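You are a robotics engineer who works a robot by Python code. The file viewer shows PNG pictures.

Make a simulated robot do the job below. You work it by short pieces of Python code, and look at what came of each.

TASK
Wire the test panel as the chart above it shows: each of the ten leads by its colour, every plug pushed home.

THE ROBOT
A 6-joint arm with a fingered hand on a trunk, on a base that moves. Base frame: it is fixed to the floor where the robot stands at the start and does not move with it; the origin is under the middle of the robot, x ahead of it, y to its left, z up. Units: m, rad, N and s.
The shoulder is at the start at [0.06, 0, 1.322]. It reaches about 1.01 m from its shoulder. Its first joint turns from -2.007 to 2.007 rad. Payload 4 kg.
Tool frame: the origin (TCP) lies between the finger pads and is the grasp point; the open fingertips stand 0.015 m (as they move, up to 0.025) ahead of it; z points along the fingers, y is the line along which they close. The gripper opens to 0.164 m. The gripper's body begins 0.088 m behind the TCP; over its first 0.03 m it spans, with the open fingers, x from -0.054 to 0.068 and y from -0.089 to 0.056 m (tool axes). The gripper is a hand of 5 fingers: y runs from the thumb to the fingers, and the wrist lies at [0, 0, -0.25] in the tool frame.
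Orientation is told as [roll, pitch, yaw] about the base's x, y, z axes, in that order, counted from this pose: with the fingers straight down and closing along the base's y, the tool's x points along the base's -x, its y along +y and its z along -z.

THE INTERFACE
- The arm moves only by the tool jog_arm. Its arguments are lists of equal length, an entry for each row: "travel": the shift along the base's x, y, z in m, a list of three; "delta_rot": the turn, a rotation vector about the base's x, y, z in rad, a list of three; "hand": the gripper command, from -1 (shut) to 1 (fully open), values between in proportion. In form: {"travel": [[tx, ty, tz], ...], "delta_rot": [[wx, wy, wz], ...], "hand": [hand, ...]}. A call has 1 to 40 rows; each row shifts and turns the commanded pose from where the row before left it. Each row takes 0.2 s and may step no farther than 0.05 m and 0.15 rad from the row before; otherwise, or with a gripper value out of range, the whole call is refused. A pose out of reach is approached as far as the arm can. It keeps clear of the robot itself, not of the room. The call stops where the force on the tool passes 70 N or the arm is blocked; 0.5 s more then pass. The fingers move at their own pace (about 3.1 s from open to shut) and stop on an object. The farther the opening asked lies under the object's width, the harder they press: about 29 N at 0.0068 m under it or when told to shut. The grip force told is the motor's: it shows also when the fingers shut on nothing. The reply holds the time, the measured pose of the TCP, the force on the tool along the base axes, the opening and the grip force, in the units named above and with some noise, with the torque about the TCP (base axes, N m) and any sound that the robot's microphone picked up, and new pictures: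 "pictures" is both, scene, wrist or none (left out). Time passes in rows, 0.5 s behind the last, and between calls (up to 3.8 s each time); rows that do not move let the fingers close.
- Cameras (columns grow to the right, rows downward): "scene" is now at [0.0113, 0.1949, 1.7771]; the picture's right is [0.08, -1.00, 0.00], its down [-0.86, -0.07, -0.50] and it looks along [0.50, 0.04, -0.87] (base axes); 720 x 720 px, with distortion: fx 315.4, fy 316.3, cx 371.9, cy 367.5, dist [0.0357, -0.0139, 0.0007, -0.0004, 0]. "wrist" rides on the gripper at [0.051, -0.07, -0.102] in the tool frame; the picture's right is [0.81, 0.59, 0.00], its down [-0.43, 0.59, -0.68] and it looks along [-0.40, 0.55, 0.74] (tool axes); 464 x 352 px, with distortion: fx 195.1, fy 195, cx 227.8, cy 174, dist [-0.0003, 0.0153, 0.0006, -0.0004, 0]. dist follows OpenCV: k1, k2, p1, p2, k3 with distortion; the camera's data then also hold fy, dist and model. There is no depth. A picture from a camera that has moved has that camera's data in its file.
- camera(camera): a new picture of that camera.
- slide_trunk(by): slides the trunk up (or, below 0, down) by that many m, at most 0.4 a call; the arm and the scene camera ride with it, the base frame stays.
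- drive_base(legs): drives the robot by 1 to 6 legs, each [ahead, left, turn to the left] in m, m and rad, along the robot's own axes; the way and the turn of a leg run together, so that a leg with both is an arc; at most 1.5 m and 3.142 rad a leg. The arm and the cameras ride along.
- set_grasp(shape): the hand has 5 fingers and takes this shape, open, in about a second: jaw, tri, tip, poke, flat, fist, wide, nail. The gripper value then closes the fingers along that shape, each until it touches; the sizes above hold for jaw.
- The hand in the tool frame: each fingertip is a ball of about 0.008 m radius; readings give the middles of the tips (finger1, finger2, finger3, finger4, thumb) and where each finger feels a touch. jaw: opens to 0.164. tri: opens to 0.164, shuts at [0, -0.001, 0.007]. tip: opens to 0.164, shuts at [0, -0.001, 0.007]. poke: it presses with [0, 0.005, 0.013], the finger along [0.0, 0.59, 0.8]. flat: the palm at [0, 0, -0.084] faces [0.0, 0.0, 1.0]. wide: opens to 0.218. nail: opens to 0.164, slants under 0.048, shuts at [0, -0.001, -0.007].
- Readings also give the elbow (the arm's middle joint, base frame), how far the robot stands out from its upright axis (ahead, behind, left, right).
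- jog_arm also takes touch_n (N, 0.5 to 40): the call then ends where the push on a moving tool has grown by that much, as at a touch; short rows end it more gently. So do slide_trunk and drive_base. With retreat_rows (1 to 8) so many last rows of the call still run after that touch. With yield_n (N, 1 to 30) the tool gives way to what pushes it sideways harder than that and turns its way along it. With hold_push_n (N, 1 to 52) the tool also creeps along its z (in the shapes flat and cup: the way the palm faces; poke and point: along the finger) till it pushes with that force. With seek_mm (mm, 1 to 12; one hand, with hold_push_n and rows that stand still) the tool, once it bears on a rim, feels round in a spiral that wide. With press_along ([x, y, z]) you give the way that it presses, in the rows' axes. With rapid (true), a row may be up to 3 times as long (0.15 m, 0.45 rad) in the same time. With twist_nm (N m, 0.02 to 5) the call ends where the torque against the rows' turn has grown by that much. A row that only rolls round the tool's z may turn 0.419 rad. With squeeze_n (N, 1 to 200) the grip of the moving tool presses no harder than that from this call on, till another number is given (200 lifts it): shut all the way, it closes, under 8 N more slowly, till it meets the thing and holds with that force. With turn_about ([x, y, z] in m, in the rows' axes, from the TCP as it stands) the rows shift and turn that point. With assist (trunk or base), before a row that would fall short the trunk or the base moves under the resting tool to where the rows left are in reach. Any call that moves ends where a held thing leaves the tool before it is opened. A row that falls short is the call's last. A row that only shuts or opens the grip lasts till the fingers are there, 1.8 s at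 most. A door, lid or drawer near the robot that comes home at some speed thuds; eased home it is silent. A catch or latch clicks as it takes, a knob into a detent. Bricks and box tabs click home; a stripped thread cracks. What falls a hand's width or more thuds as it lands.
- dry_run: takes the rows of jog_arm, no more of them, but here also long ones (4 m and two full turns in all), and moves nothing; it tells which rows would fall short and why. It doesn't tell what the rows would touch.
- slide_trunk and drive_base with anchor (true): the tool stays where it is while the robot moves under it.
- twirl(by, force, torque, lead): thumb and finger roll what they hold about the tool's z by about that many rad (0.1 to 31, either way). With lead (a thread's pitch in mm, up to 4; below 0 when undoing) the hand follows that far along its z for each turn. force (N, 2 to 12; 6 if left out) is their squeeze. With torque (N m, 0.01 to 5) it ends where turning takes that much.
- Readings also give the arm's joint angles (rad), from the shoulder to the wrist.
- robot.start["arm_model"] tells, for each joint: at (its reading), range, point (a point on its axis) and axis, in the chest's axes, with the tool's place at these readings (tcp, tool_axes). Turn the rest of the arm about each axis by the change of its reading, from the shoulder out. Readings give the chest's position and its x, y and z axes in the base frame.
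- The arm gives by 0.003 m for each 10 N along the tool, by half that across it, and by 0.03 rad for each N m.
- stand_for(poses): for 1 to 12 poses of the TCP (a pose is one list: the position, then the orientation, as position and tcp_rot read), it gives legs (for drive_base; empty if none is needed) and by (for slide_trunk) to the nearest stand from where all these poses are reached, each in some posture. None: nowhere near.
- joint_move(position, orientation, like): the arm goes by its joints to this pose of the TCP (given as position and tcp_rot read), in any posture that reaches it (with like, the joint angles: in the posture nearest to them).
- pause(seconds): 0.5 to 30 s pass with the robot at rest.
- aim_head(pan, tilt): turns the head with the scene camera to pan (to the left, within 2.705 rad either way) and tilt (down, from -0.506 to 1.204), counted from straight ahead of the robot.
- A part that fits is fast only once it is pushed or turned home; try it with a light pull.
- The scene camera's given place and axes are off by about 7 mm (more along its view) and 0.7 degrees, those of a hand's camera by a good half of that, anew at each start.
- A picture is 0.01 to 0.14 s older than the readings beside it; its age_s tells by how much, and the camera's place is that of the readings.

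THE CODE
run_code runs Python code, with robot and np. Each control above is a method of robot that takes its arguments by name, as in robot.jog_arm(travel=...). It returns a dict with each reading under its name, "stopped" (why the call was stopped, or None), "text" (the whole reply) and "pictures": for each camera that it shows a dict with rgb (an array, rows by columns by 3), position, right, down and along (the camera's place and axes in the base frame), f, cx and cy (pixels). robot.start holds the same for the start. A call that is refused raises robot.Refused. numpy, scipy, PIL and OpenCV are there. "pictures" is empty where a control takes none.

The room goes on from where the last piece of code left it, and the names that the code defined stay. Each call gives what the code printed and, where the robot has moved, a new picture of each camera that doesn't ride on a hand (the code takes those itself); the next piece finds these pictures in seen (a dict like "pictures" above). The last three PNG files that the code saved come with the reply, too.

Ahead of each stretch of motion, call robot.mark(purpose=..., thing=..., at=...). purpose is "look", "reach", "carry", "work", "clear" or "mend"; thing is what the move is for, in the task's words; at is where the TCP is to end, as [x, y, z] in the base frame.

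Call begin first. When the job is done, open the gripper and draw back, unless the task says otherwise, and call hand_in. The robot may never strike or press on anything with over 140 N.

Request:
begin()

```text
The code runs in /workdir/runs/start0.
time_s: 0.0
position: [0.2677, 0.4463, 1.2588]
tcp_rot: [-0.003, 0.001, -0.001]
contact_force: [-0.2, 0.0, 0.5]
ft_torque: [0.0, -0.04, 0.02]
width: 0.1639
grasp_force: 0.0
shape: jaw
fingertips: [[0.0855, -0.0289, 0.0065], [0.0534, 0.073, 0.0068], [-0.0527, 0.0725, 0.007], [-0.0845, -0.0279, 0.0064], [0.0001, -0.0896, 0.0068]]
joint angles: [-1.133, 0.206, 0.0, 1.836, 0.0, 1.098, -0.438]
elbow: [0.1056, 0.1032, 1.6583]
trunk travel left (down, up): [-0.85, 0.14]
robot x, y, heading: [-0.0011, -0.0013, 0.003]
stands out: [0.364, 0.308, 0.53, 0.308]
chest position: [0.0001, 0.0031, 1.3229]
chest axes: [[1.0, 0.0, -0.0003], [0.0, 1.0, -0.0023], [0.0003, 0.0023, 1.0]]
head pan, tilt: [0.077, 1.045]
at 0 s; pictures: scene
```

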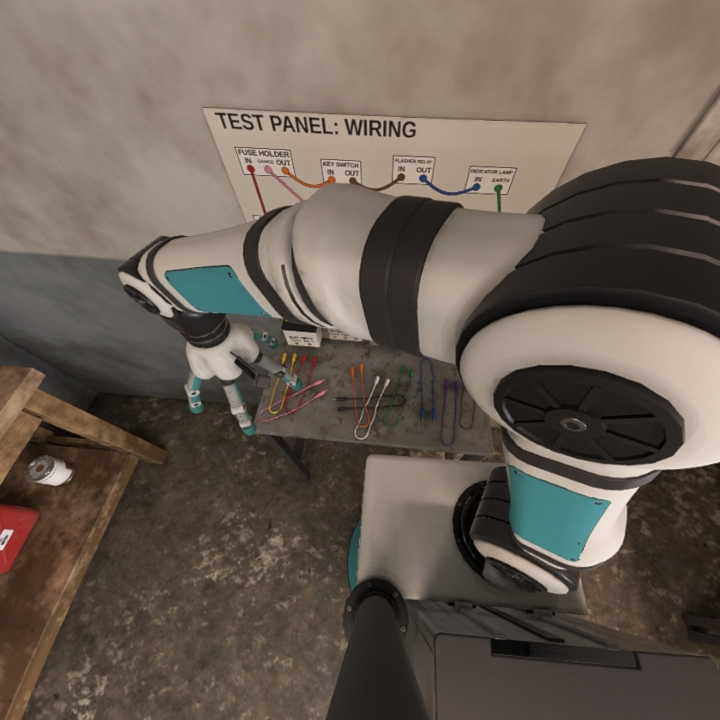

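```python
import pprint
s=robot.start
for k,v in s.items():
    if k not in('pictures','text'): print(k, v)
print({k:{a:b for a,b in v.items() if a!='rgb'} for k,v in s['pictures'].items()})
from PIL import Image
r=robot.camera(camera='wrist')
print(r['text'])
Image.fromarray(r['pictures']['wrist']['rgb']).resize((928,704),Image.LANCZOS).save('w.png')
Image.fromarray(s['pictures']['scene']['rgb'][290:480,230:530]).resize((1200,760),Image.LANCZOS).save('s.png')
print([m for m in dir(robot) if not m.startswith('_')])
```

```text
stopped None
time_s 0.0
position [0.2677, 0.4463, 1.2588]
tcp_rot [-0.003, 0.001, -0.001]
contact_force [-0.2, 0.0, 0.5]
ft_torque [0.0, -0.04, 0.02]
width 0.1639
grasp_force 0.0
shape jaw
fingertips [[0.0855, -0.0289, 0.0065], [0.0534, 0.073, 0.0068], [-0.0527, 0.0725, 0.007], [-0.0845, -0.0279, 0.0064], [0.0001, -0.0896, 0.0068]]
joint angles [-1.133, 0.206, 0.0, 1.836, 0.0, 1.098, -0.438]
elbow [0.1056, 0.1032, 1.6583]
trunk travel left (down, up) [-0.85, 0.14]
robot x, y, heading [-0.0011, -0.0013, 0.003]
stands out [0.364, 0.308, 0.53, 0.308]
chest position [0.0001, 0.0031, 1.3229]
chest axes [[1.0, 0.0, -0.0003], [0.0, 1.0, -0.0023], [0.0003, 0.0023, 1.0]]
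head pan, tilt [0.077, 1.045]
arm_model {'at': [-1.13237, 0.20577, 0.0, 1.83609, 0.00035, 1.09868, -0.43808], 'range': [[-1.95477, 1.95477], [-0.31416, 2.70526], [0.0, 0.0], [0.03491, 2.56563], [-2.86234, 2.86234], [-1.41372, 1.41372], [-3.00197, 3.00197]], 'point': [[0.0596, -0.0028, -0.0997], [0.0596, -0.003, 0.0003], [0.0687, 0.0164, 0.104], [0.1062, 0.096, 0.3379], [0.1627, 0.2165, 0.3143], [0.2667, 0.4385, 0.1901], [0.2668, 0.4388, 0.1201]], 'axis': [[0.0003, 0.0023, -1.0], [-0.9054, 0.4245, 0.0007], [0.0, 0.0, 0.0], [-0.9054, 0.4245, 0.0007], [0.3785, 0.8079, -0.4518], [-0.9054, 0.4247, 0.0009], [0.0006, 0.0035, -1.0]], 'slides': [False, False, False, False, False, False, False], 'tcp': [0.2669, 0.4394, -0.06], 'tool_axes': [[-1.0, 0.0004, -0.0006], [0.0004, 1.0, 0.0035], [0.0006, 0.0035, -1.0]]}
{'scene': {'position': array([0.0113, 0.1949, 1.7771]), 'right': array([ 0.076 , -0.9971,  0.0022]), 'down': array([-0.8626, -0.0668, -0.5015]), 'along': array([ 0.5002,  0.0362, -0.8652]), 'f': 315.4, 'cx': 371.9, 'cy': 367.5, 'fy': 316.3, 'dist': array([ 0.0357, -0.0139,  0.0007, -0.0004,  0.    ]), 'model': 'radial', 'age_s': 0.022}, 'wrist': {'position': array([0.2166, 0.3755, 1.3603]), 'right': array([-0.8094,  0.5873,  0.0009]), 'down': array([0.433 , 0.5956, 0.6765]), 'along': array([ 0.3968,  0.548 , -0.7364]), 'f': 195.1, 'cx': 227.8, 'cy': 174.0, 'fy': 195.0, 'dist': array([-0.0003,  0.0153,  0.0006, -0.0004,  0.    ]), 'model': 'radial', 'age_s': 0.022}}
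taken
['Refused', 'start']
at 0 s; pictures: w.png, s.png
```

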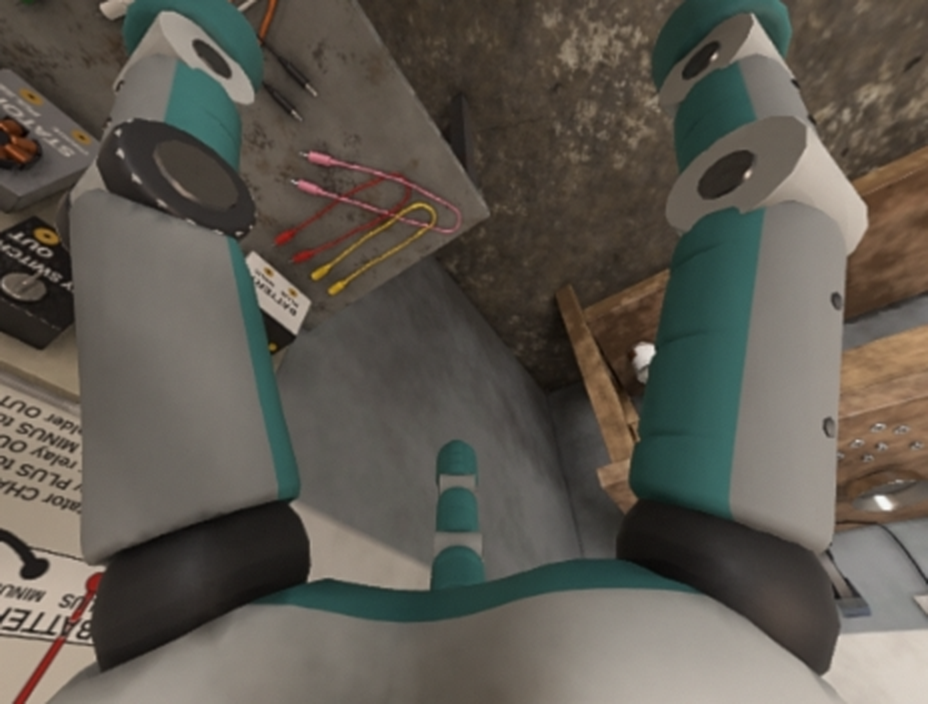

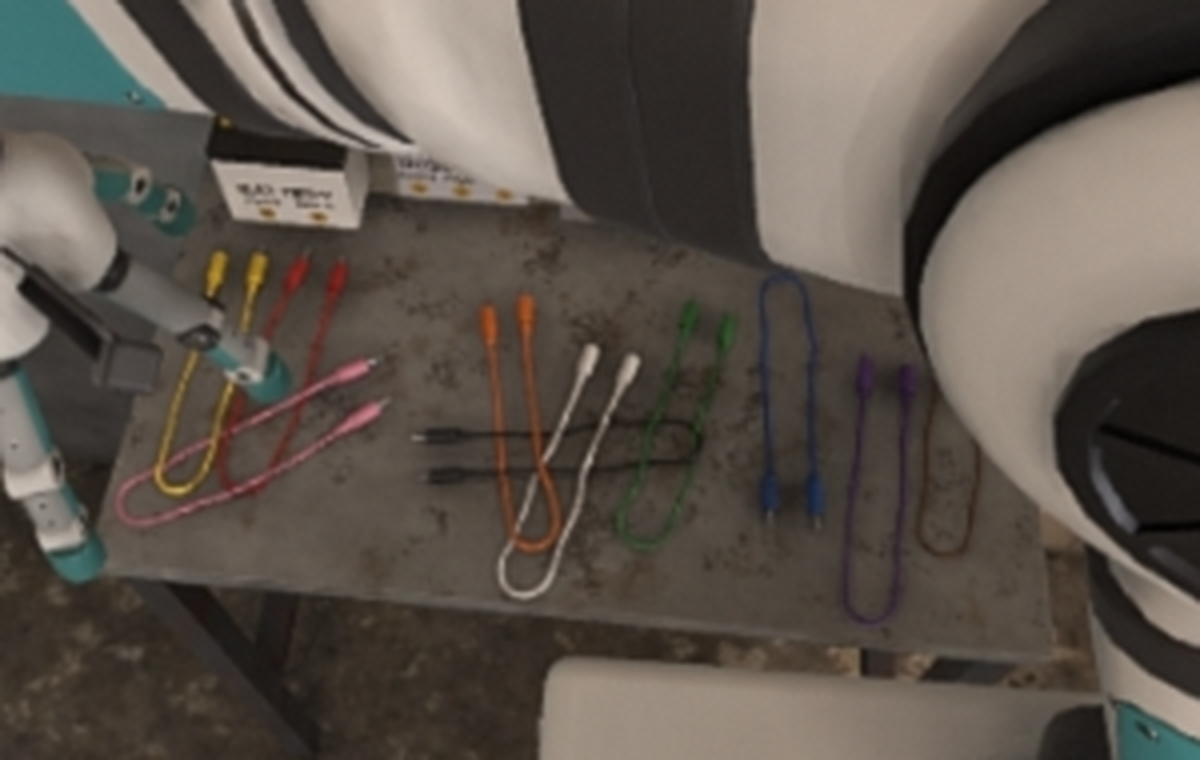

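```python
import cv2
from scipy.spatial.transform import Rotation as Rot
np.set_printoptions(precision=4,suppress=True,linewidth=150)
def Kd(p): return np.array([[p['f'],0,p['cx']],[0,p.get('fy',p['f']),p['cy']],[0,0,1.]]), np.array(p['dist'],float)
def Rc(p): return np.stack([p['right'],p['down'],p['along']],1).astype(float)
def ray(p,uv):
    K,d=Kd(p); n=cv2.undistortPoints(np.array(uv,float).reshape(-1,1,2),K,d).reshape(-1,2)
    v=np.c_[n,np.ones(len(n))]@Rc(p).T
    v/=np.linalg.norm(v,axis=1)[:,None]
    return v if np.ndim(uv)>1 else v[0]
def proj(p,X):
    K,d=Kd(p); Y=(np.array(X,float).reshape(-1,3)-p['position'])@Rc(p)
    uv=cv2.projectPoints(Y,np.zeros(3),np.zeros(3),K,d)[0].reshape(-1,2)
    return uv if np.ndim(X)>1 else uv[0]
def onz(p,uv,z):
    v=ray(p,uv); o=np.array(p['position']); t=(z-o[2])/v[...,2]
    return o+v*np.expand_dims(t,-1)
def onx(p,uv,x):
    v=ray(p,uv); o=np.array(p['position']); t=(x-o[0])/v[...,0]
    return o+v*np.expand_dims(t,-1)
def tri(obs):
    A=np.zeros((3,3));b=np.zeros(3)
    for p,uv in obs:
        v=ray(p,uv);M=np.eye(3)-np.outer(v,v);A+=M;b+=M@p['position']
    X=np.linalg.solve(A,b)
    return X,[np.round(proj(p,X)-uv,1) for p,uv in obs]
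S0=s['pictures']['scene'];W0=r['pictures']['wrist']
def sc(u,v): return (230+(u+.5)/4-.5,290+(v+.5)/4-.5)
def wc(u,v): return ((u+.5)/2-.5,(v+.5)/2-.5)
for n,a,b in [('pink1',(352,372),(309,188)),('pink2',(362,416),(320,158)),('red',(297,273),(302,257)),('red2',(337,279),(285,238)),('y1',(216,268),(338,288)),('y2',(257,269),(320,273)),('blk',(445,436),(285,102)),('corner',(102,574),(489,215)),('bat+',(267,213),(288,293)),('bat-',(319,217),(268,271))]:
    print(n,tri([(S0,sc(*a)),(W0,wc(*b))]))
```

```text
pink1 (array([0.506 , 0.4209, 0.7948]), [array([ 0. , -0.6]), array([ 0.5, -0.5])])
pink2 (array([0.4594, 0.4032, 0.8038]), [array([ 0.1, -0.3]), array([ 0.3, -0.2])])
red (array([0.5907, 0.4825, 0.8133]), [array([-0.2, -0.3]), array([ 0.1, -0.4])])
red2 (array([0.5943, 0.4486, 0.801 ]), [array([-0.1, -0.2]), array([ 0.1, -0.3])])
y1 (array([0.5902, 0.5558, 0.8122]), [array([-0.2, -0.1]), array([-0. , -0.2])])
y2 (array([0.5929, 0.5194, 0.8107]), [array([-0.1, -0.1]), array([ 0. , -0.2])])
blk (array([0.4551, 0.334 , 0.7806]), [array([-0. ,  0.2]), array([-0.2,  0.1])])
corner (array([0.3369, 0.6318, 0.7096]), [array([-2.3, -0.5]), array([-1.1, -2. ])])
bat+ (array([0.5934, 0.4914, 0.9009]), [array([-0., -0.]), array([-0. , -0.1])])
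bat- (array([0.6246, 0.4611, 0.8528]), [array([0., 0.]), array([0., 0.])])
at 0 s; pictures: none, as the robot has not moved
```

```python
def show(r,keys=('time_s','position','tcp_rot','contact_force','ft_torque','width','grasp_force','stopped')):
    print({k:r.get(k) for k in keys})
p0=np.array(s['position'])
a0=np.arctan2(p0[1],p0[0]-0.06);R0=np.hypot(p0[1],p0[0]-0.06)
N=24
t=np.linspace(0,1,N+1);t=t*t*(3-2*t)*0.4+0.6*t
a=a0+(np.radians(-50)-a0)*t
rad=R0+(0.44-R0)*t
P=np.c_[0.06+rad*np.cos(a),rad*np.sin(a),p0[2]+0*t]
tr=np.diff(P,axis=0);print(np.linalg.norm(tr,axis=1).max())
d=robot.dry_run(travel=tr.tolist(),delta_rot=[[0,0,0]]*N,hand=[1]*N);print(d['text'])
```

```text
0.04692655953010057
every row is in reach
fingertips at the last pose, as now bent (base frame): [[0.257, -0.368, 1.253], [0.29, -0.267, 1.253], [0.396, -0.267, 1.253], [0.427, -0.368, 1.253], [0.342, -0.43, 1.253]]
at 0 s; pictures: scene
```

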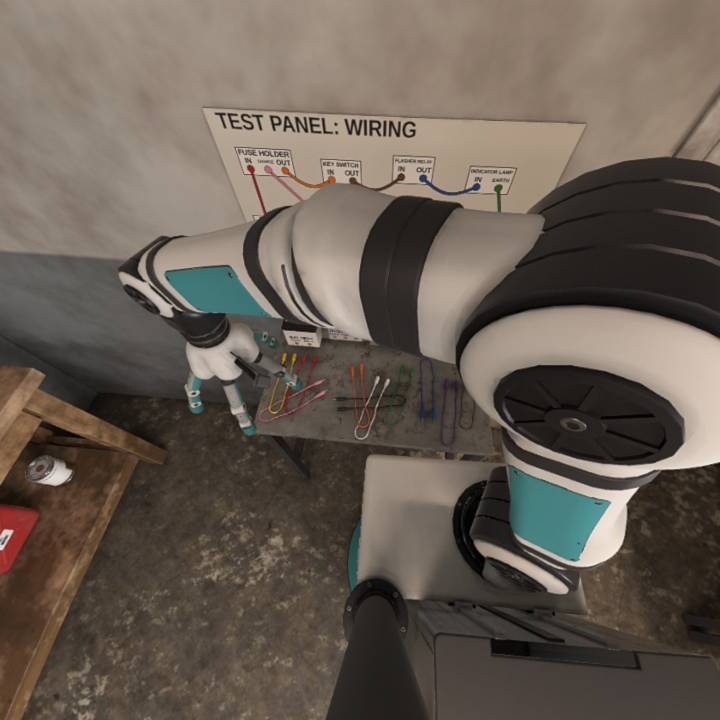

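```python
robot.mark(purpose='look',thing='chart and test panel',at=P[-1].tolist())
r=robot.jog_arm(travel=tr.tolist(),delta_rot=[[0,0,0]]*N,hand=[1]*N,pictures='both');show(r)
S1=r['pictures']['scene'];W1=r['pictures']['wrist']
def crop(p,box,k,name):
    x0,y0,x1,y1=box
    im=Image.fromarray(p['rgb'] if isinstance(p,dict) else p).crop(box).resize((int((x1-x0)*k),int((y1-y0)*k)),Image.LANCZOS);im.save(name);return im
crop(W1,(0,0,464,352),2,'w.png')
crop(S1,(190,90,600,300),3.5,'a.png')
crop(S1,(240,270,560,470),4.5,'b.png')
```

```text
{'time_s': 5.5, 'position': [0.342, -0.3407, 1.262], 'tcp_rot': [-0.001, 0.001, -0.001], 'contact_force': [-0.4, -1.1, -0.7], 'ft_torque': [0.0, 0.01, -0.02], 'width': 0.1639, 'grasp_force': 0.0, 'stopped': None}
at 5 s; pictures: scene, w.png, a.png, b.png
```

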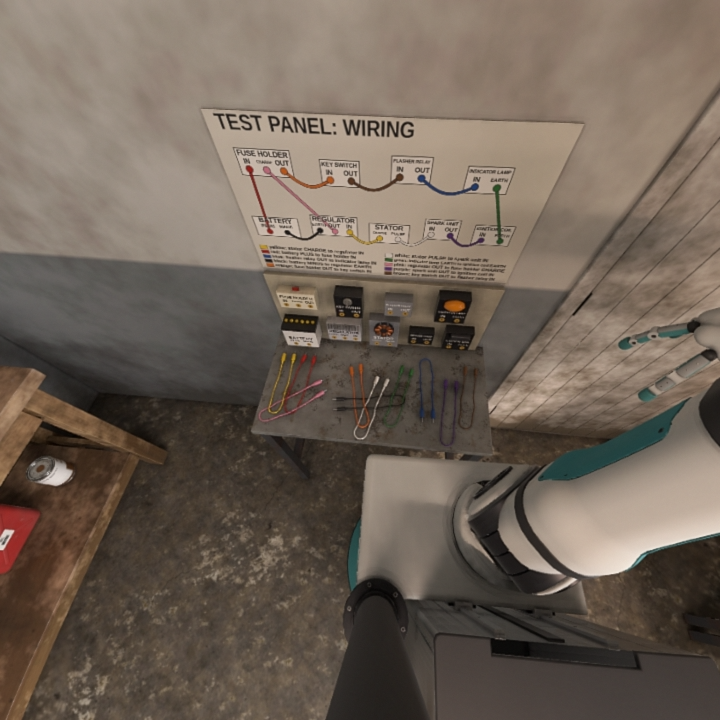

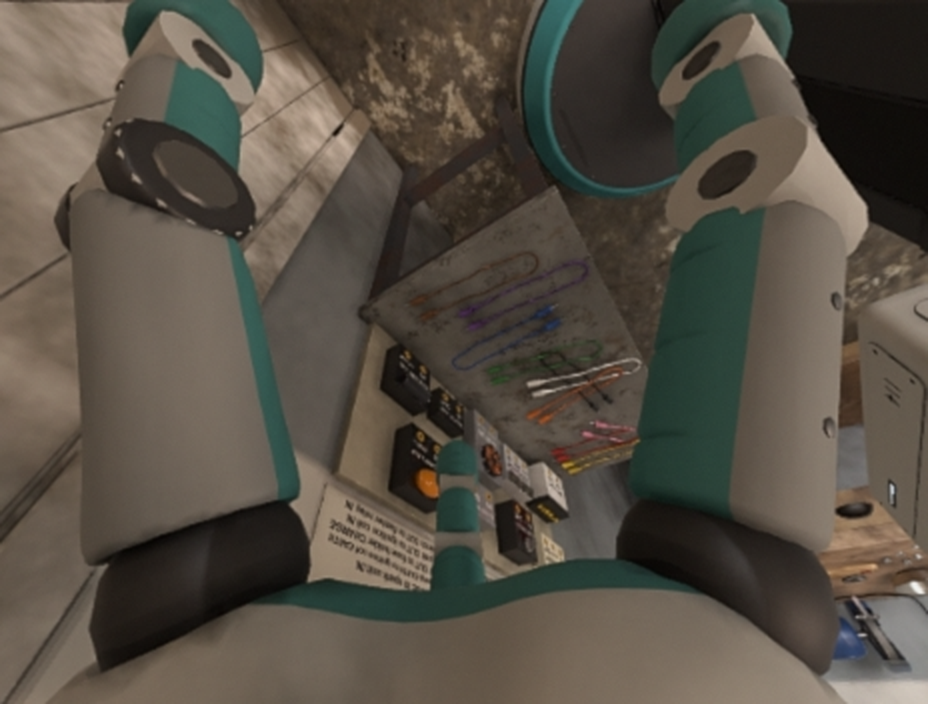

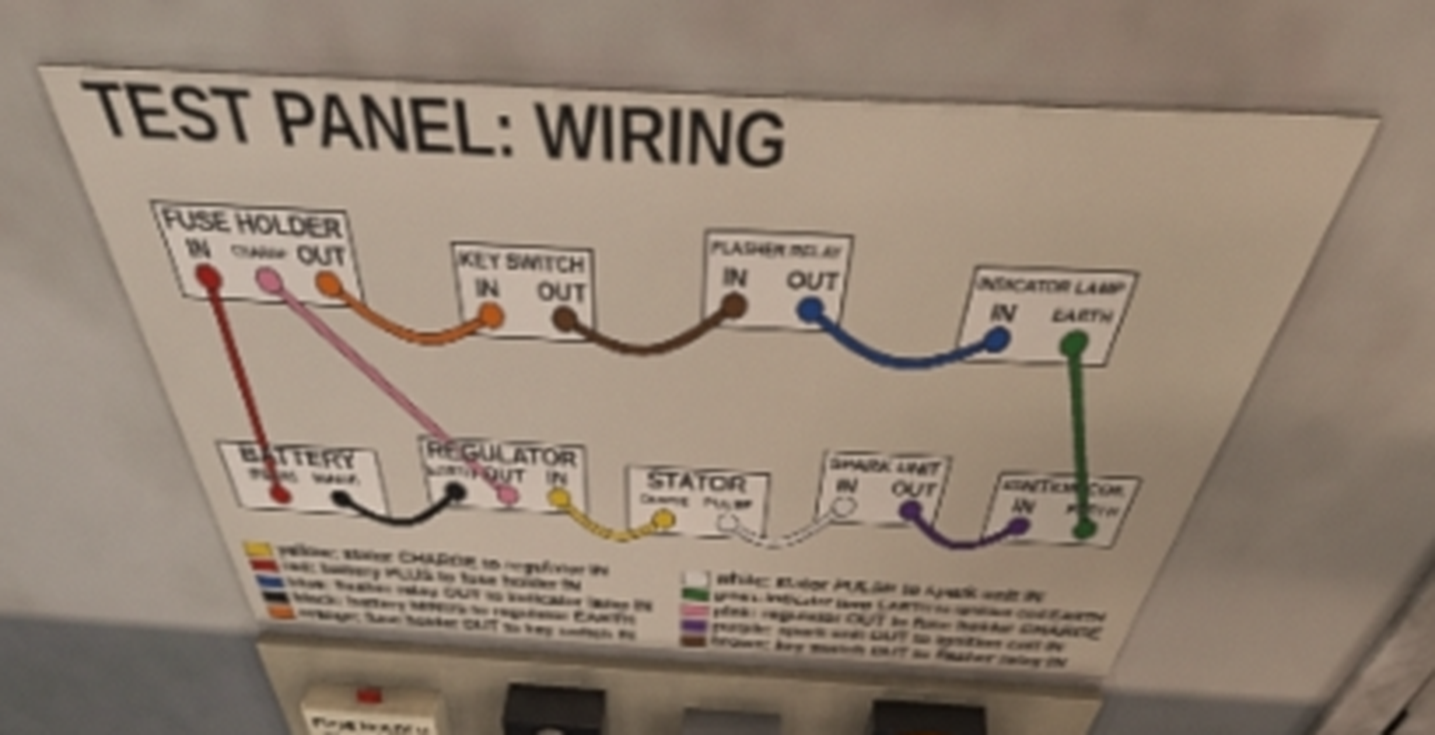

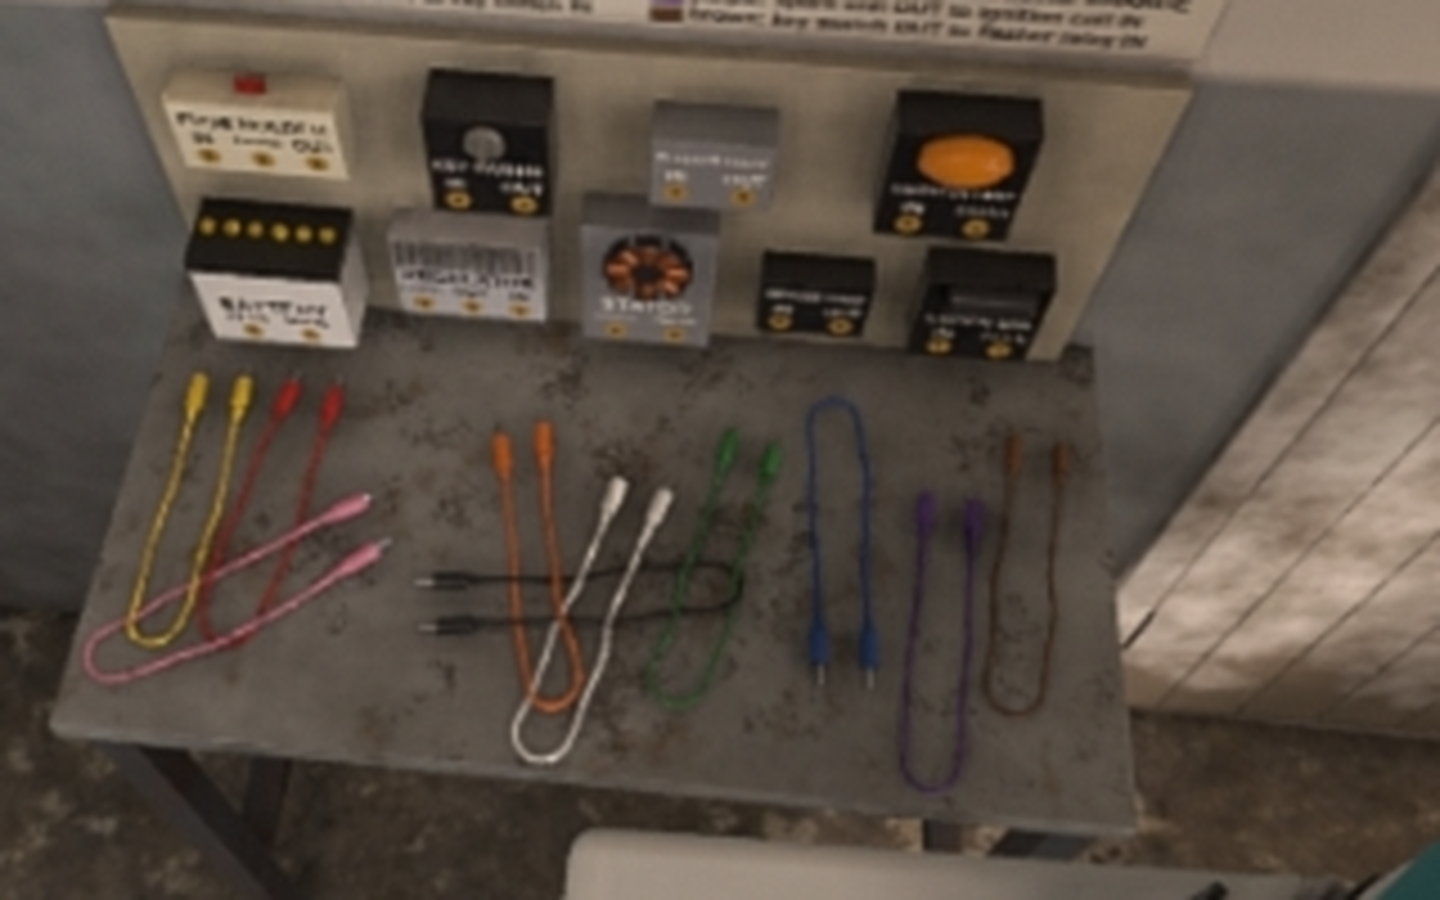

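```python
AM=s['arm_model']
from scipy.optimize import least_squares
def fk(q,chest):
    R=np.eye(3);t=np.zeros(3);pts=[]
    for i in range(7):
        ax=np.array(AM['axis'][i]);pt=np.array(AM['point'][i])
        pts.append(R@pt+t+chest)
        if np.linalg.norm(ax)<.5: continue
        Ri=Rot.from_rotvec(ax/np.linalg.norm(ax)*(q[i]-AM['at'][i])).as_matrix()
        t=R@(pt-Ri@pt)+t;R=R@Ri
    return R@np.array(AM['tcp'])+t+chest,R@np.array(AM['tool_axes']).T,pts
R00=np.diag([-1.,1,-1])
def Rt(rpy): return Rot.from_euler('xyz',rpy).as_matrix()@R00
def rpy_of(R): return Rot.from_matrix(R@R00).as_euler('xyz')
print(fk(r['joint angles'],np.array(r['chest position']))[:2],r['position'],r['joint angles'])
lo=np.array([a for a,b in AM['range']]);hi=np.array([b for a,b in AM['range']])
IDX=[0,1,3,4,5,6]
def ik(p,R,chest,q0):
    def f(x):
        q=np.zeros(7);q[IDX]=x;pp,RR,_=fk(q,chest)
        return np.r_[pp-p,0.3*Rot.from_matrix(RR@R.T).as_rotvec()]
    o=least_squares(f,np.clip(np.array(q0)[IDX],lo[IDX]+1e-3,hi[IDX]-1e-3),bounds=(lo[IDX],hi[IDX]))
    q=np.zeros(7);q[IDX]=o.x;return q,np.linalg.norm(o.fun)
def b_(u,v): return (240+(u+.5)/4.5-.5,270+(v+.5)/4.5-.5)
for n,a,b in [('coilE',(998,350),(394,358)),('coilIN',(939,347),(412,373)),('lampE',(976,229),(419,437)),('corner',(1138,832),(555,187)),('backcorner',(1092,347),(362,307)),('blue',(820,640),(552,326)),('blue2',(868,645),(545,313)),('purple',(974,517),(467,313)),('brown',(1061,458),(418,301)),('white',(617,492),(535,392))]:
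    print(n,tri([(S1,b_(*a)),(W1,wc(*b))]))
```

```text
(array([ 0.3414, -0.3456,  1.2622]), array([[-1.    , -0.0003,  0.002 ],
       [-0.0003,  1.    ,  0.0001],
       [-0.002 ,  0.0001, -1.    ]])) [0.342, -0.3407, 1.262] [0.881, 0.082, 0.0, 1.984, 0.0, 1.073, -2.452]
coilE (array([ 0.6646, -0.0787,  0.8474]), [array([ 0.3, -2.3]), array([ 1.6, -1.6])])
coilIN (array([ 0.6615, -0.0318,  0.8506]), [array([ 0.3, -2.2]), array([ 1.5, -1.5])])
lampE (array([ 0.6454, -0.0234,  1.0025]), [array([-0.1,  0.4]), array([-0.3,  0.3])])
corner (array([ 0.2986, -0.1607,  0.7952]), [array([0.1, 0.2]), array([-0.1,  0.2])])
backcorner (array([ 0.6877, -0.1679,  0.7942]), [array([-0.2,  2.8]), array([-1.9,  2.2])])
blue (array([0.4154, 0.0574, 0.8095]), [array([0. , 0.4]), array([-0.2,  0.3])])
blue2 (array([0.4128, 0.0228, 0.8105]), [array([0.1, 0.7]), array([-0.4,  0.5])])
purple (array([ 0.5236, -0.0592,  0.8115]), [array([0. , 0.4]), array([-0.2,  0.3])])
brown (array([ 0.5792, -0.1293,  0.8109]), [array([0. , 0.8]), array([-0.5,  0.6])])
white (array([0.5317, 0.2134, 0.7986]), [array([0. , 0.2]), array([-0.1,  0.1])])
at 5 s; pictures: none, as the robot has not moved
```

```python
def Rgrip(psi,th,phi0=198.):
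    psi,th,ph=np.radians([psi,th,phi0])
    f=np.array([np.cos(psi),np.sin(psi),0]);u=np.array([0,0,1.])
    z=f*np.sin(th)-u*np.cos(th);e=f*np.cos(th)+u*np.sin(th);m=np.cross(z,e)
    x=e*np.cos(ph)-m*np.sin(ph);y=e*np.sin(ph)+m*np.cos(ph)
    return np.stack([x,y,z],1)
for by in (0,0.2):
  for cz in (1.0,1.15,1.32):
    print('base y',by,'chest',cz)
    for n,p,psi in [('yel',(0.59,0.555,0.83),-5),('brown',(0.57,-0.13,0.83),0),('purple',(0.51,-0.03,0.83),0),('pink',(0.47,0.41,0.83),-55),('black',(0.43,0.32,0.83),95),('blue',(0.41,0.04,0.83),178),('white',(0.52,0.2,0.83),-15),('fuse',(0.64,0.52,1.04),0),('lamp',(0.63,-0.03,1.02),0),('coil',(0.63,-0.07,0.87),0),('flash',(0.63,0.2,1.04),0)]:
        best=None
        for q0 in ([-0.3,0.5,0,1.5,0,0.5,-1],[-0.3,0.5,0,1.5,0,-0.5,-1],[-0.3,0.8,0,1.5,0,1,1.8]):
            q,e=ik(np.array(p),Rgrip(psi,45),np.array([0,by,cz]),q0)
            if best is None or e<best[1]-1e-4: best=(q,e)
        print('  ',n,np.round(best[0][IDX],2),round(best[1],3))
```

```text
base y 0 chest 1.0
   yel [-1.02  0.93  1.17 -0.96  0.88 -0.2 ] 0.0
   brown [ 0.36  0.23  2.38 -0.87 -0.33 -1.3 ] 0.0
   purple [ 0.1   0.08  2.57 -0.27 -0.27 -1.7 ] 0.016
   pink [-1.07  0.83  1.36 -0.7   1.41  0.42] 0.0
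   black [-0.36  0.34  2.21 -1.91 -0.8  -1.04] 0.0
   blue [-0.07  0.52  1.91  0.07  1.41  1.33] 0.03
   white [-0.71  0.28  2.3  -1.51  0.63  0.41] 0.0
   fuse [-0.91  0.7   1.05 -0.73  0.99 -0.69] 0.0
   lamp [ 0.07 -0.05  2.12  0.16  0.29 -2.09] 0.0
   coil [ 0.17  0.22  2.24 -0.88 -0.15 -1.13] 0.0
   flash [-0.48  0.06  1.94 -0.71  0.52 -0.9 ] 0.0
base y 0 chest 1.15
   yel [-1.02  1.2   1.08 -1.09  0.79  0.  ] 0.0
   brown [ 0.36  0.68  2.3  -0.44 -0.63 -1.79] 0.0
   purple [ 0.1   0.63  2.52 -0.1  -0.8  -1.89] 0.0
   pink [-1.06  1.11  1.28 -0.73  1.26  0.56] 0.0
   black [-0.36  0.74  2.13 -1.58 -0.75 -1.49] 0.0
   blue [-0.07  0.89  1.75  0.07  1.29  1.31] 0.0
   white [-0.71  0.71  2.22 -1.96  0.68  0.98] 0.0
   fuse [-0.91  0.81  1.23 -0.91  0.79 -0.41] 0.0
   lamp [ 0.07  0.21  2.26 -0.41 -0.12 -1.53] 0.0
   coil [ 0.17  0.61  2.21 -0.26 -0.47 -1.77] 0.0
   flash [-0.48  0.28  2.1  -1.44  0.33 -0.1 ] 0.0
base y 0 chest 1.32
   yel [-1.02  1.67  0.64 -1.11  0.78  0.03] 0.0
   brown [ 0.37  1.2   2.01 -0.34 -0.84 -1.92] 0.0
   purple [ 0.1   1.21  2.2  -0.08 -1.05 -1.92] 0.0
   pink [-1.06  1.53  0.94 -0.75  1.21  0.61] 0.0
   black [-0.36  1.22  1.85 -1.37 -0.77 -1.78] 0.0
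   blue [-0.07  1.31  1.47  0.08  1.14  1.3 ] 0.0
   white [-0.71  1.2   1.94 -2.17  0.79  1.26] 0.0
   fuse [-0.91  1.08  1.2  -1.15  0.66 -0.09] 0.0
   lamp [ 0.07  0.66  2.21 -0.1  -0.51 -1.85] 0.0
   coil [ 0.17  1.1   1.98 -0.18 -0.71 -1.87] 0.0
   flash [-0.48  0.67  2.07 -2.32  0.46  0.84] 0.0
base y 0.2 chest 1.0
   yel [-0.81  0.55  1.87 -1.32  0.61  0.11] 0.0
   brown [ 0.78  0.45  2.03 -1.65 -0.52 -0.83] 0.0
   purple [ 0.69  0.22  2.38 -1.33 -0.48 -1.12] 0.0
   pink [-0.86  0.46  2.01 -0.87  1.11  0.52] 0.0
   black [ 0.14  0.29  2.28 -2.21 -1.03 -1.23] 0.0
   blue [ 0.3   0.56  1.84 -0.2   1.41  1.08] 0.035
   white [-0.17  0.1   2.57 -2.26  0.39  0.73] 0.0
   fuse [-0.68  0.26  1.7  -0.78  0.68 -0.72] 0.0
   lamp [ 0.52  0.11  1.94  0.79  0.52 -2.99] 0.0
   coil [ 0.6   0.38  2.   -1.73 -0.41 -0.59] 0.0
   flash [-0.01 -0.08  2.09 -0.02  0.34 -1.86] 0.0
base y 0.2 chest 1.15
   yel [-0.81  0.87  1.8  -1.69  0.59  0.56] 0.0
   brown [ 0.78  0.8   1.96 -1.18 -0.56 -1.38] 0.0
   purple [ 0.69  0.68  2.3  -0.82 -0.67 -1.72] 0.0
   pink [-0.86  0.81  1.94 -1.01  0.94  0.78] 0.0
   black [ 0.14  0.71  2.2  -2.   -0.86 -1.59] 0.0
   blue [ 0.3   0.93  1.66 -0.19  1.33  1.12] 0.0
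   white [-0.17  0.64  2.47 -2.7   0.76  1.24] 0.0
   fuse [-0.68  0.44  1.84 -1.2   0.5  -0.21] 0.0
   lamp [ 0.52  0.34  2.07 -1.63 -0.36 -0.64] 0.0
   coil [ 0.6   0.71  1.97 -1.09 -0.46 -1.3 ] 0.0
   flash [-0.01  0.16  2.25  0.13 -0.06 -2.01] 0.0
base y 0.2 chest 1.32
   yel [-0.81  1.3   1.52 -1.91  0.63  0.82] 0.0
   brown [ 0.78  1.25  1.69 -0.95 -0.65 -1.65] 0.0
   purple [ 0.69  1.2   2.01 -0.65 -0.83 -1.94] 0.0
   pink [-0.86  1.26  1.67 -1.13  0.86  0.98] 0.0
   black [ 0.14  1.2   1.92 -1.81 -0.79 -1.86] 0.0
   blue [ 0.3   1.35  1.38 -0.2   1.19  1.14] 0.0
   white [-0.16  1.21  2.15  0.36 -0.99 -1.78] 0.0
   fuse [-0.67  0.78  1.82 -1.82  0.47  0.47] 0.0
   lamp [ 0.52  0.73  2.02 -0.87 -0.48 -1.47] 0.0
   coil [ 0.6   1.15  1.74 -0.79 -0.59 -1.64] 0.0
   flash [-0.01  0.6   2.23  0.01 -0.47 -1.89] 0.0
at 5 s; pictures: none, as the robot has not moved
```

```python
def grab(cam,n=8):
    ps=[robot.camera(camera=cam)['pictures'][cam] for i in range(n)]
    p=dict(ps[-1]);p['rgbf']=np.mean([q['rgb'] for q in ps],0);p['rgb']=np.clip(p['rgbf']+.5,0,255).astype(np.uint8)
    for k in('position','right','down','along'):
        p[k+'_sd']=np.std([q[k] for q in ps],0);p[k]=np.mean([q[k] for q in ps],0)
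    U,_,V=np.linalg.svd(Rc(p));R=U@V;p['right'],p['down'],p['along']=R.T
    return p
S1=grab('scene',10);W1=grab('wrist',10)
print({k:v for k,v in S1.items() if 'rgb' not in k});print({k:v for k,v in W1.items() if 'rgb' not in k})
def ortho(p,plane,val,a0,a1,b0,b1,res,name=None,grid=0.05,gain=1.0):
    # plane 'z': cols = y from a1 down to a0, rows = x from b1 down to b0 ; plane 'x': cols=y, rows=z
    A=np.arange(a1,a0,-res);B=np.arange(b1,b0,-res);AA,BB=np.meshgrid(A,B)
    X=np.stack([BB,AA,0*AA+val],-1) if plane=='z' else np.stack([0*AA+val,AA,BB],-1)
    Y=(X-p['position'])@Rc(p);K,d=Kd(p);x=Y[...,0]/Y[...,2];y=Y[...,1]/Y[...,2];r2=x*x+y*y
    k=1+d[0]*r2+d[1]*r2*r2
    u=K[0,0]*(x*k+2*d[2]*x*y+d[3]*(r2+2*x*x))+K[0,2];v=K[1,1]*(y*k+d[2]*(r2+2*y*y)+2*d[3]*x*y)+K[1,2]
    bad=(Y[...,2]<0.01)|(r2>3.5);u[bad]=-9;v[bad]=-9
    im=cv2.remap(p.get('rgbf',p['rgb']).astype(np.float32),u.astype(np.float32),v.astype(np.float32),cv2.INTER_CUBIC)
    im=np.clip(im*gain,0,255).astype(np.uint8)
    if grid:
        for a in np.arange(np.ceil(a0/grid)*grid,a1,grid):
            c=int(round((a1-a)/res));cv2.line(im,(c,0),(c,8),(0,255,255),1);cv2.putText(im,'%.2f'%a,(c-16,22),0,0.42,(0,255,255),1)
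            for b in np.arange(np.ceil(b0/grid)*grid,b1,grid):
                cv2.circle(im,(c,int(round((b1-b)/res))),1,(0,255,255),-1)
        for b in np.arange(np.ceil(b0/grid)*grid,b1,grid):
            c=int(round((b1-b)/res));cv2.line(im,(0,c),(8,c),(0,255,255),1);cv2.putText(im,'%.2f'%b,(10,c+4),0,0.42,(0,255,255),1)
    if name: Image.fromarray(im).save(name)
    return im
ortho(S1,'z',0.807,-0.22,0.66,0.26,0.72,0.0006,'a.png',gain=1.4);
ortho(S1,'x',0.65,-0.2,0.64,0.78,1.15,0.0006,'b.png',gain=1.3);
ortho(S1,'x',0.69,-0.2,0.64,1.1,1.55,0.0006,'c.png',grid=0);
```

```text
{'position': array([0.0116, 0.1907, 1.7776]), 'right': array([ 0.076 , -0.9971, -0.0001]), 'down': array([-0.8627, -0.0657, -0.5015]), 'along': array([ 0.5   ,  0.0382, -0.8652]), 'f': 315.4, 'cx': 371.9, 'cy': 367.5, 'fy': 316.3, 'dist': array([ 0.0357, -0.0139,  0.0007, -0.0004,  0.    ]), 'model': 'radial', 'age_s': 0.018, 'position_sd': array([0., 0., 0.]), 'right_sd': array([0., 0., 0.]), 'down_sd': array([0., 0., 0.]), 'along_sd': array([0., 0., 0.])}
{'position': array([ 0.2899, -0.411 ,  1.3622]), 'right': array([-0.8096,  0.587 , -0.0021]), 'down': array([0.431 , 0.5969, 0.6767]), 'along': array([ 0.3985,  0.5469, -0.7363]), 'f': 195.1, 'cx': 227.8, 'cy': 174.0, 'fy': 195.0, 'dist': array([-0.0003,  0.0153,  0.0006, -0.0004,  0.    ]), 'model': 'radial', 'age_s': 0.018, 'position_sd': array([0., 0., 0.]), 'right_sd': array([0., 0., 0.]), 'down_sd': array([0., 0., 0.]), 'along_sd': array([0., 0., 0.])}
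at 5 s; pictures: a.png, b.png, c.png
```

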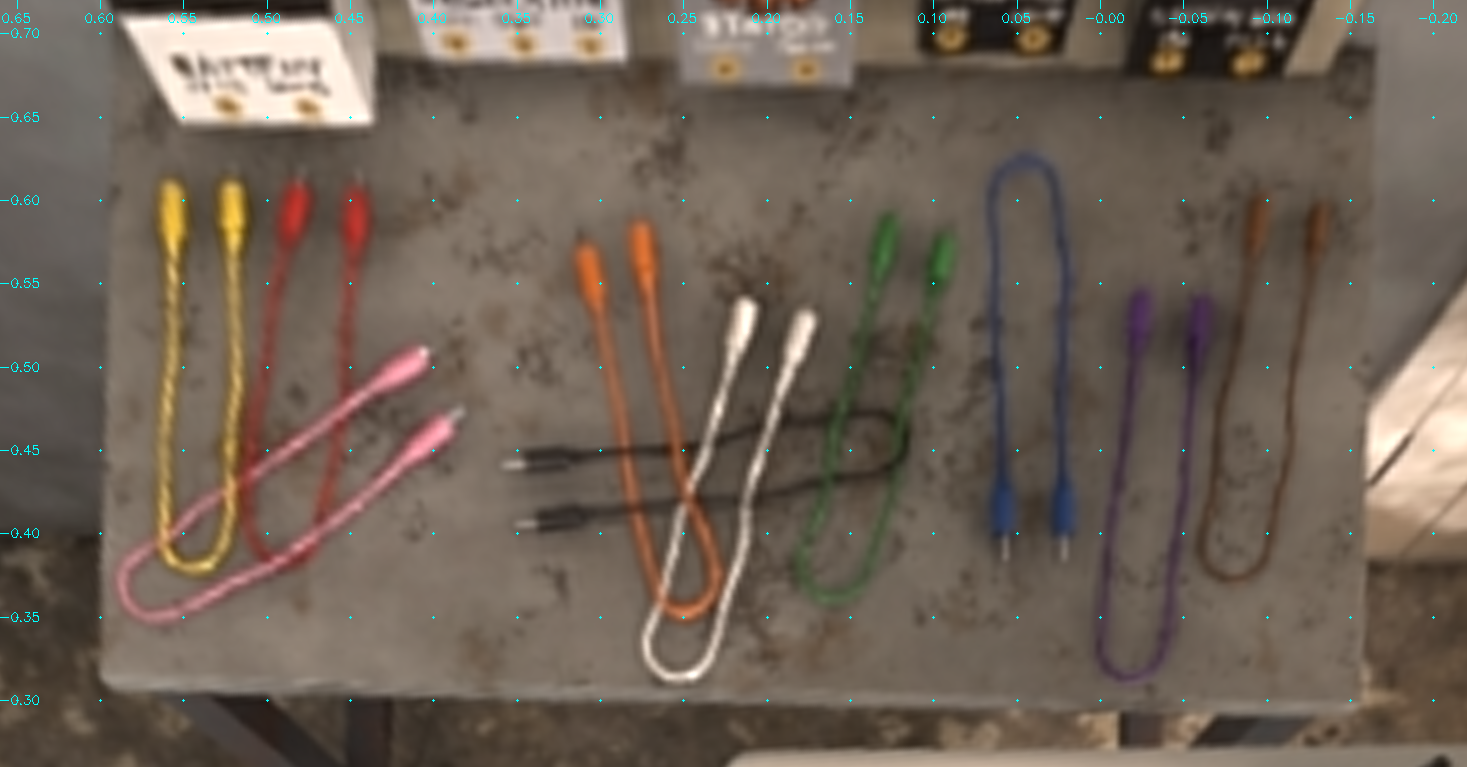

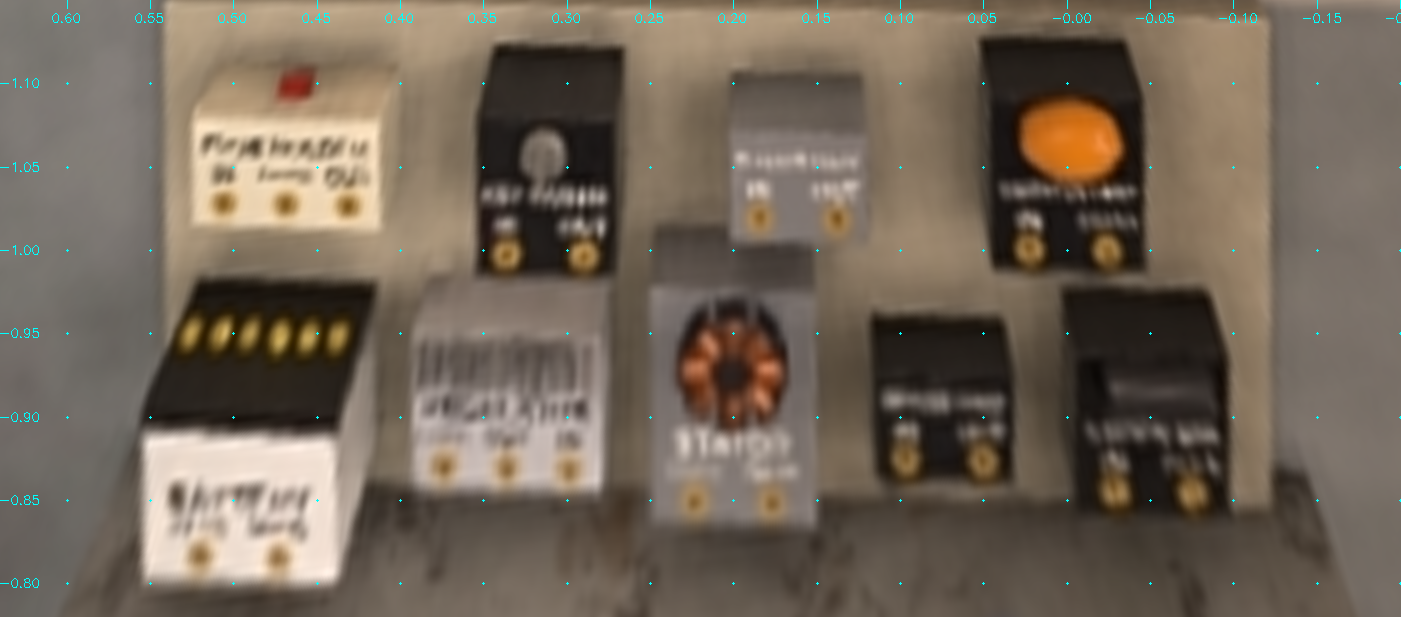

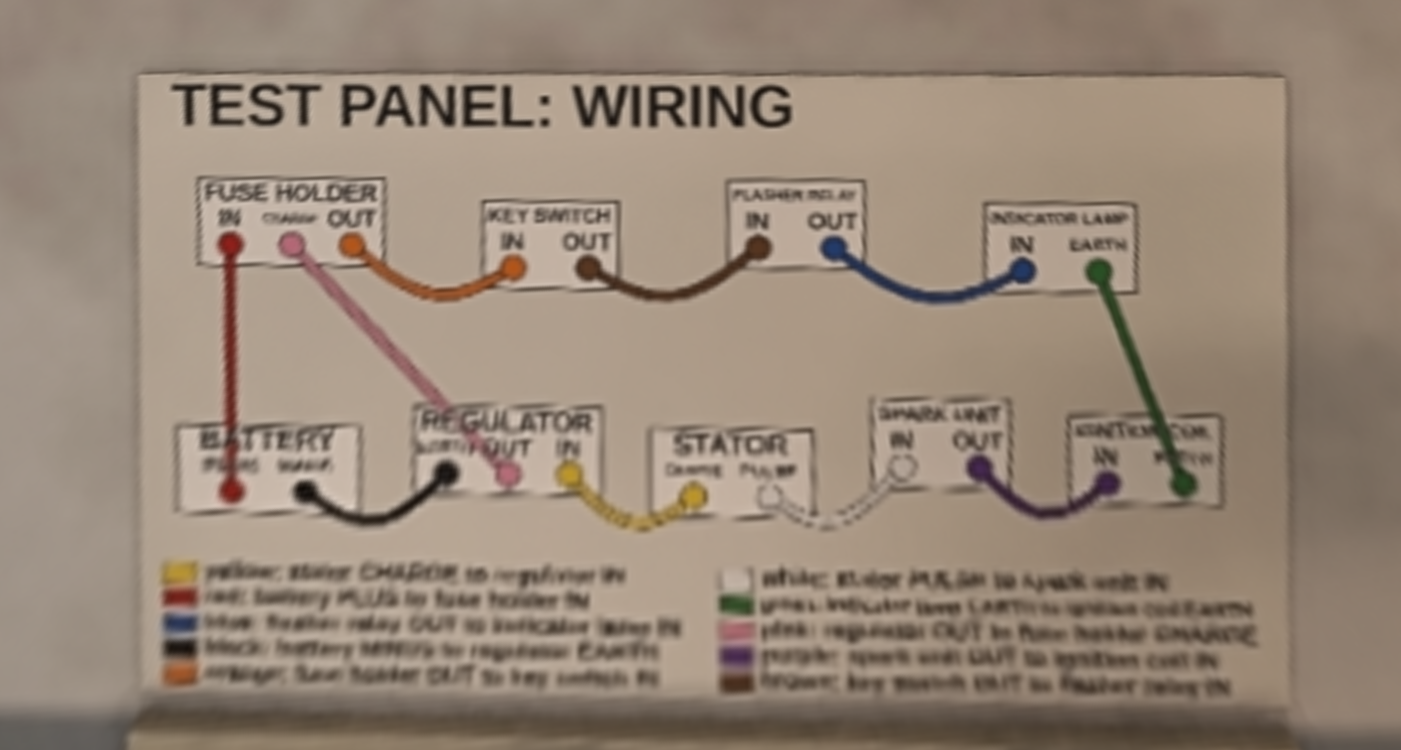

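```python
last=r
def pose(r=None):
    r=r or last
    return np.array(r['position']),Rt(r['tcp_rot'])
def chest(): return np.array(last['chest position'])
def hv(w): return float(np.clip(w/0.164*2-1,-1,1))
def rows_from(poses,p0=None,R0=None):
    if p0 is None: p0,R0=pose()
    tr=[];dr=[]
    for p,R in poses:
        tr.append((p-p0).tolist());dr.append(Rot.from_matrix(R@R0.T).as_rotvec().tolist());p0,R0=p,R
    return tr,dr
def ease(N,k=0.6):
    t=np.linspace(0,1,N+1)[1:];return k*t*t*(3-2*t)+(1-k)*t
def jpath(q1,pT,RT,N):
    q0=np.array(last['joint angles']);p0,R0=pose();a,A,_=fk(q0,chest());b,B,_=fk(q1,chest())
    out=[]
    for t in ease(N):
        p,R,_=fk(q0+(q1-q0)*t,chest())
        out.append((p+(1-t)*(p0-a)+t*(pT-b),Rot.from_rotvec((1-t)*Rot.from_matrix(R0@A.T).as_rotvec()+t*Rot.from_matrix(RT@B.T).as_rotvec()).as_matrix()@R))
    return out
pT=np.array([0.455,-0.03,0.955]);RT=Rgrip(0,50)
q1,e=ik(pT,RT,chest(),[0,1,0,2,0,-0.8,-1.9]);print(q1,e,last['joint angles'])
ps=jpath(q1,pT,RT,22);tr,dr=rows_from(ps)
print(np.linalg.norm(tr,axis=1).max(),np.linalg.norm(dr,axis=1).max())
print(np.array([p for p,R in ps]))
d=robot.dry_run(travel=tr,delta_rot=dr,hand=[1]*len(tr));print(d['text'])
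```

```text
[ 0.1288  0.9086  0.      2.5656 -0.1047 -1.2034 -1.9318] 0.0026680691347221648 [0.881, 0.082, 0.0, 1.984, 0.0, 1.073, -2.452]
0.03251426403809994 0.05999333719426935
[[ 0.351  -0.341   1.2494]
 [ 0.3626 -0.3406  1.2332]
 [ 0.3763 -0.3389  1.2138]
 [ 0.3916 -0.3355  1.1919]
 [ 0.4077 -0.3299  1.1682]
 [ 0.4242 -0.3215  1.1434]
 [ 0.4404 -0.3103  1.1181]
 [ 0.4555 -0.2961  1.093 ]
 [ 0.469  -0.2791  1.0689]
 [ 0.4804 -0.2595  1.0462]
 [ 0.4892 -0.2377  1.0256]
 [ 0.4953 -0.2145  1.0073]
 [ 0.4985 -0.1903  0.9917]
 [ 0.499  -0.166   0.979 ]
 [ 0.497  -0.1422  0.969 ]
 [ 0.4929 -0.1195  0.9618]
 [ 0.4872 -0.0985  0.9569]
 [ 0.4805 -0.0796  0.9542]
 [ 0.4734 -0.0632  0.9531]
 [ 0.4664 -0.0493  0.9532]
 [ 0.4601 -0.0382  0.954 ]
 [ 0.455  -0.03    0.955 ]]
would fall short: row 22 (row 22: joint 3 at its end (1 is at the shoulder); short by 0.006 m and 0.017 rad; the last pose is in reach with the trunk moved by 0.05 m; with assist the robot looks for a place from which the rows are in reach)
fingertips at the last pose, as now bent (base frame): [[0.414, -0.082, 0.893], [0.414, 0.023, 0.893], [0.479, 0.056, 0.97], [0.518, -0.03, 1.017], [0.479, -0.115, 0.97]]
at 5 s; pictures: scene
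```

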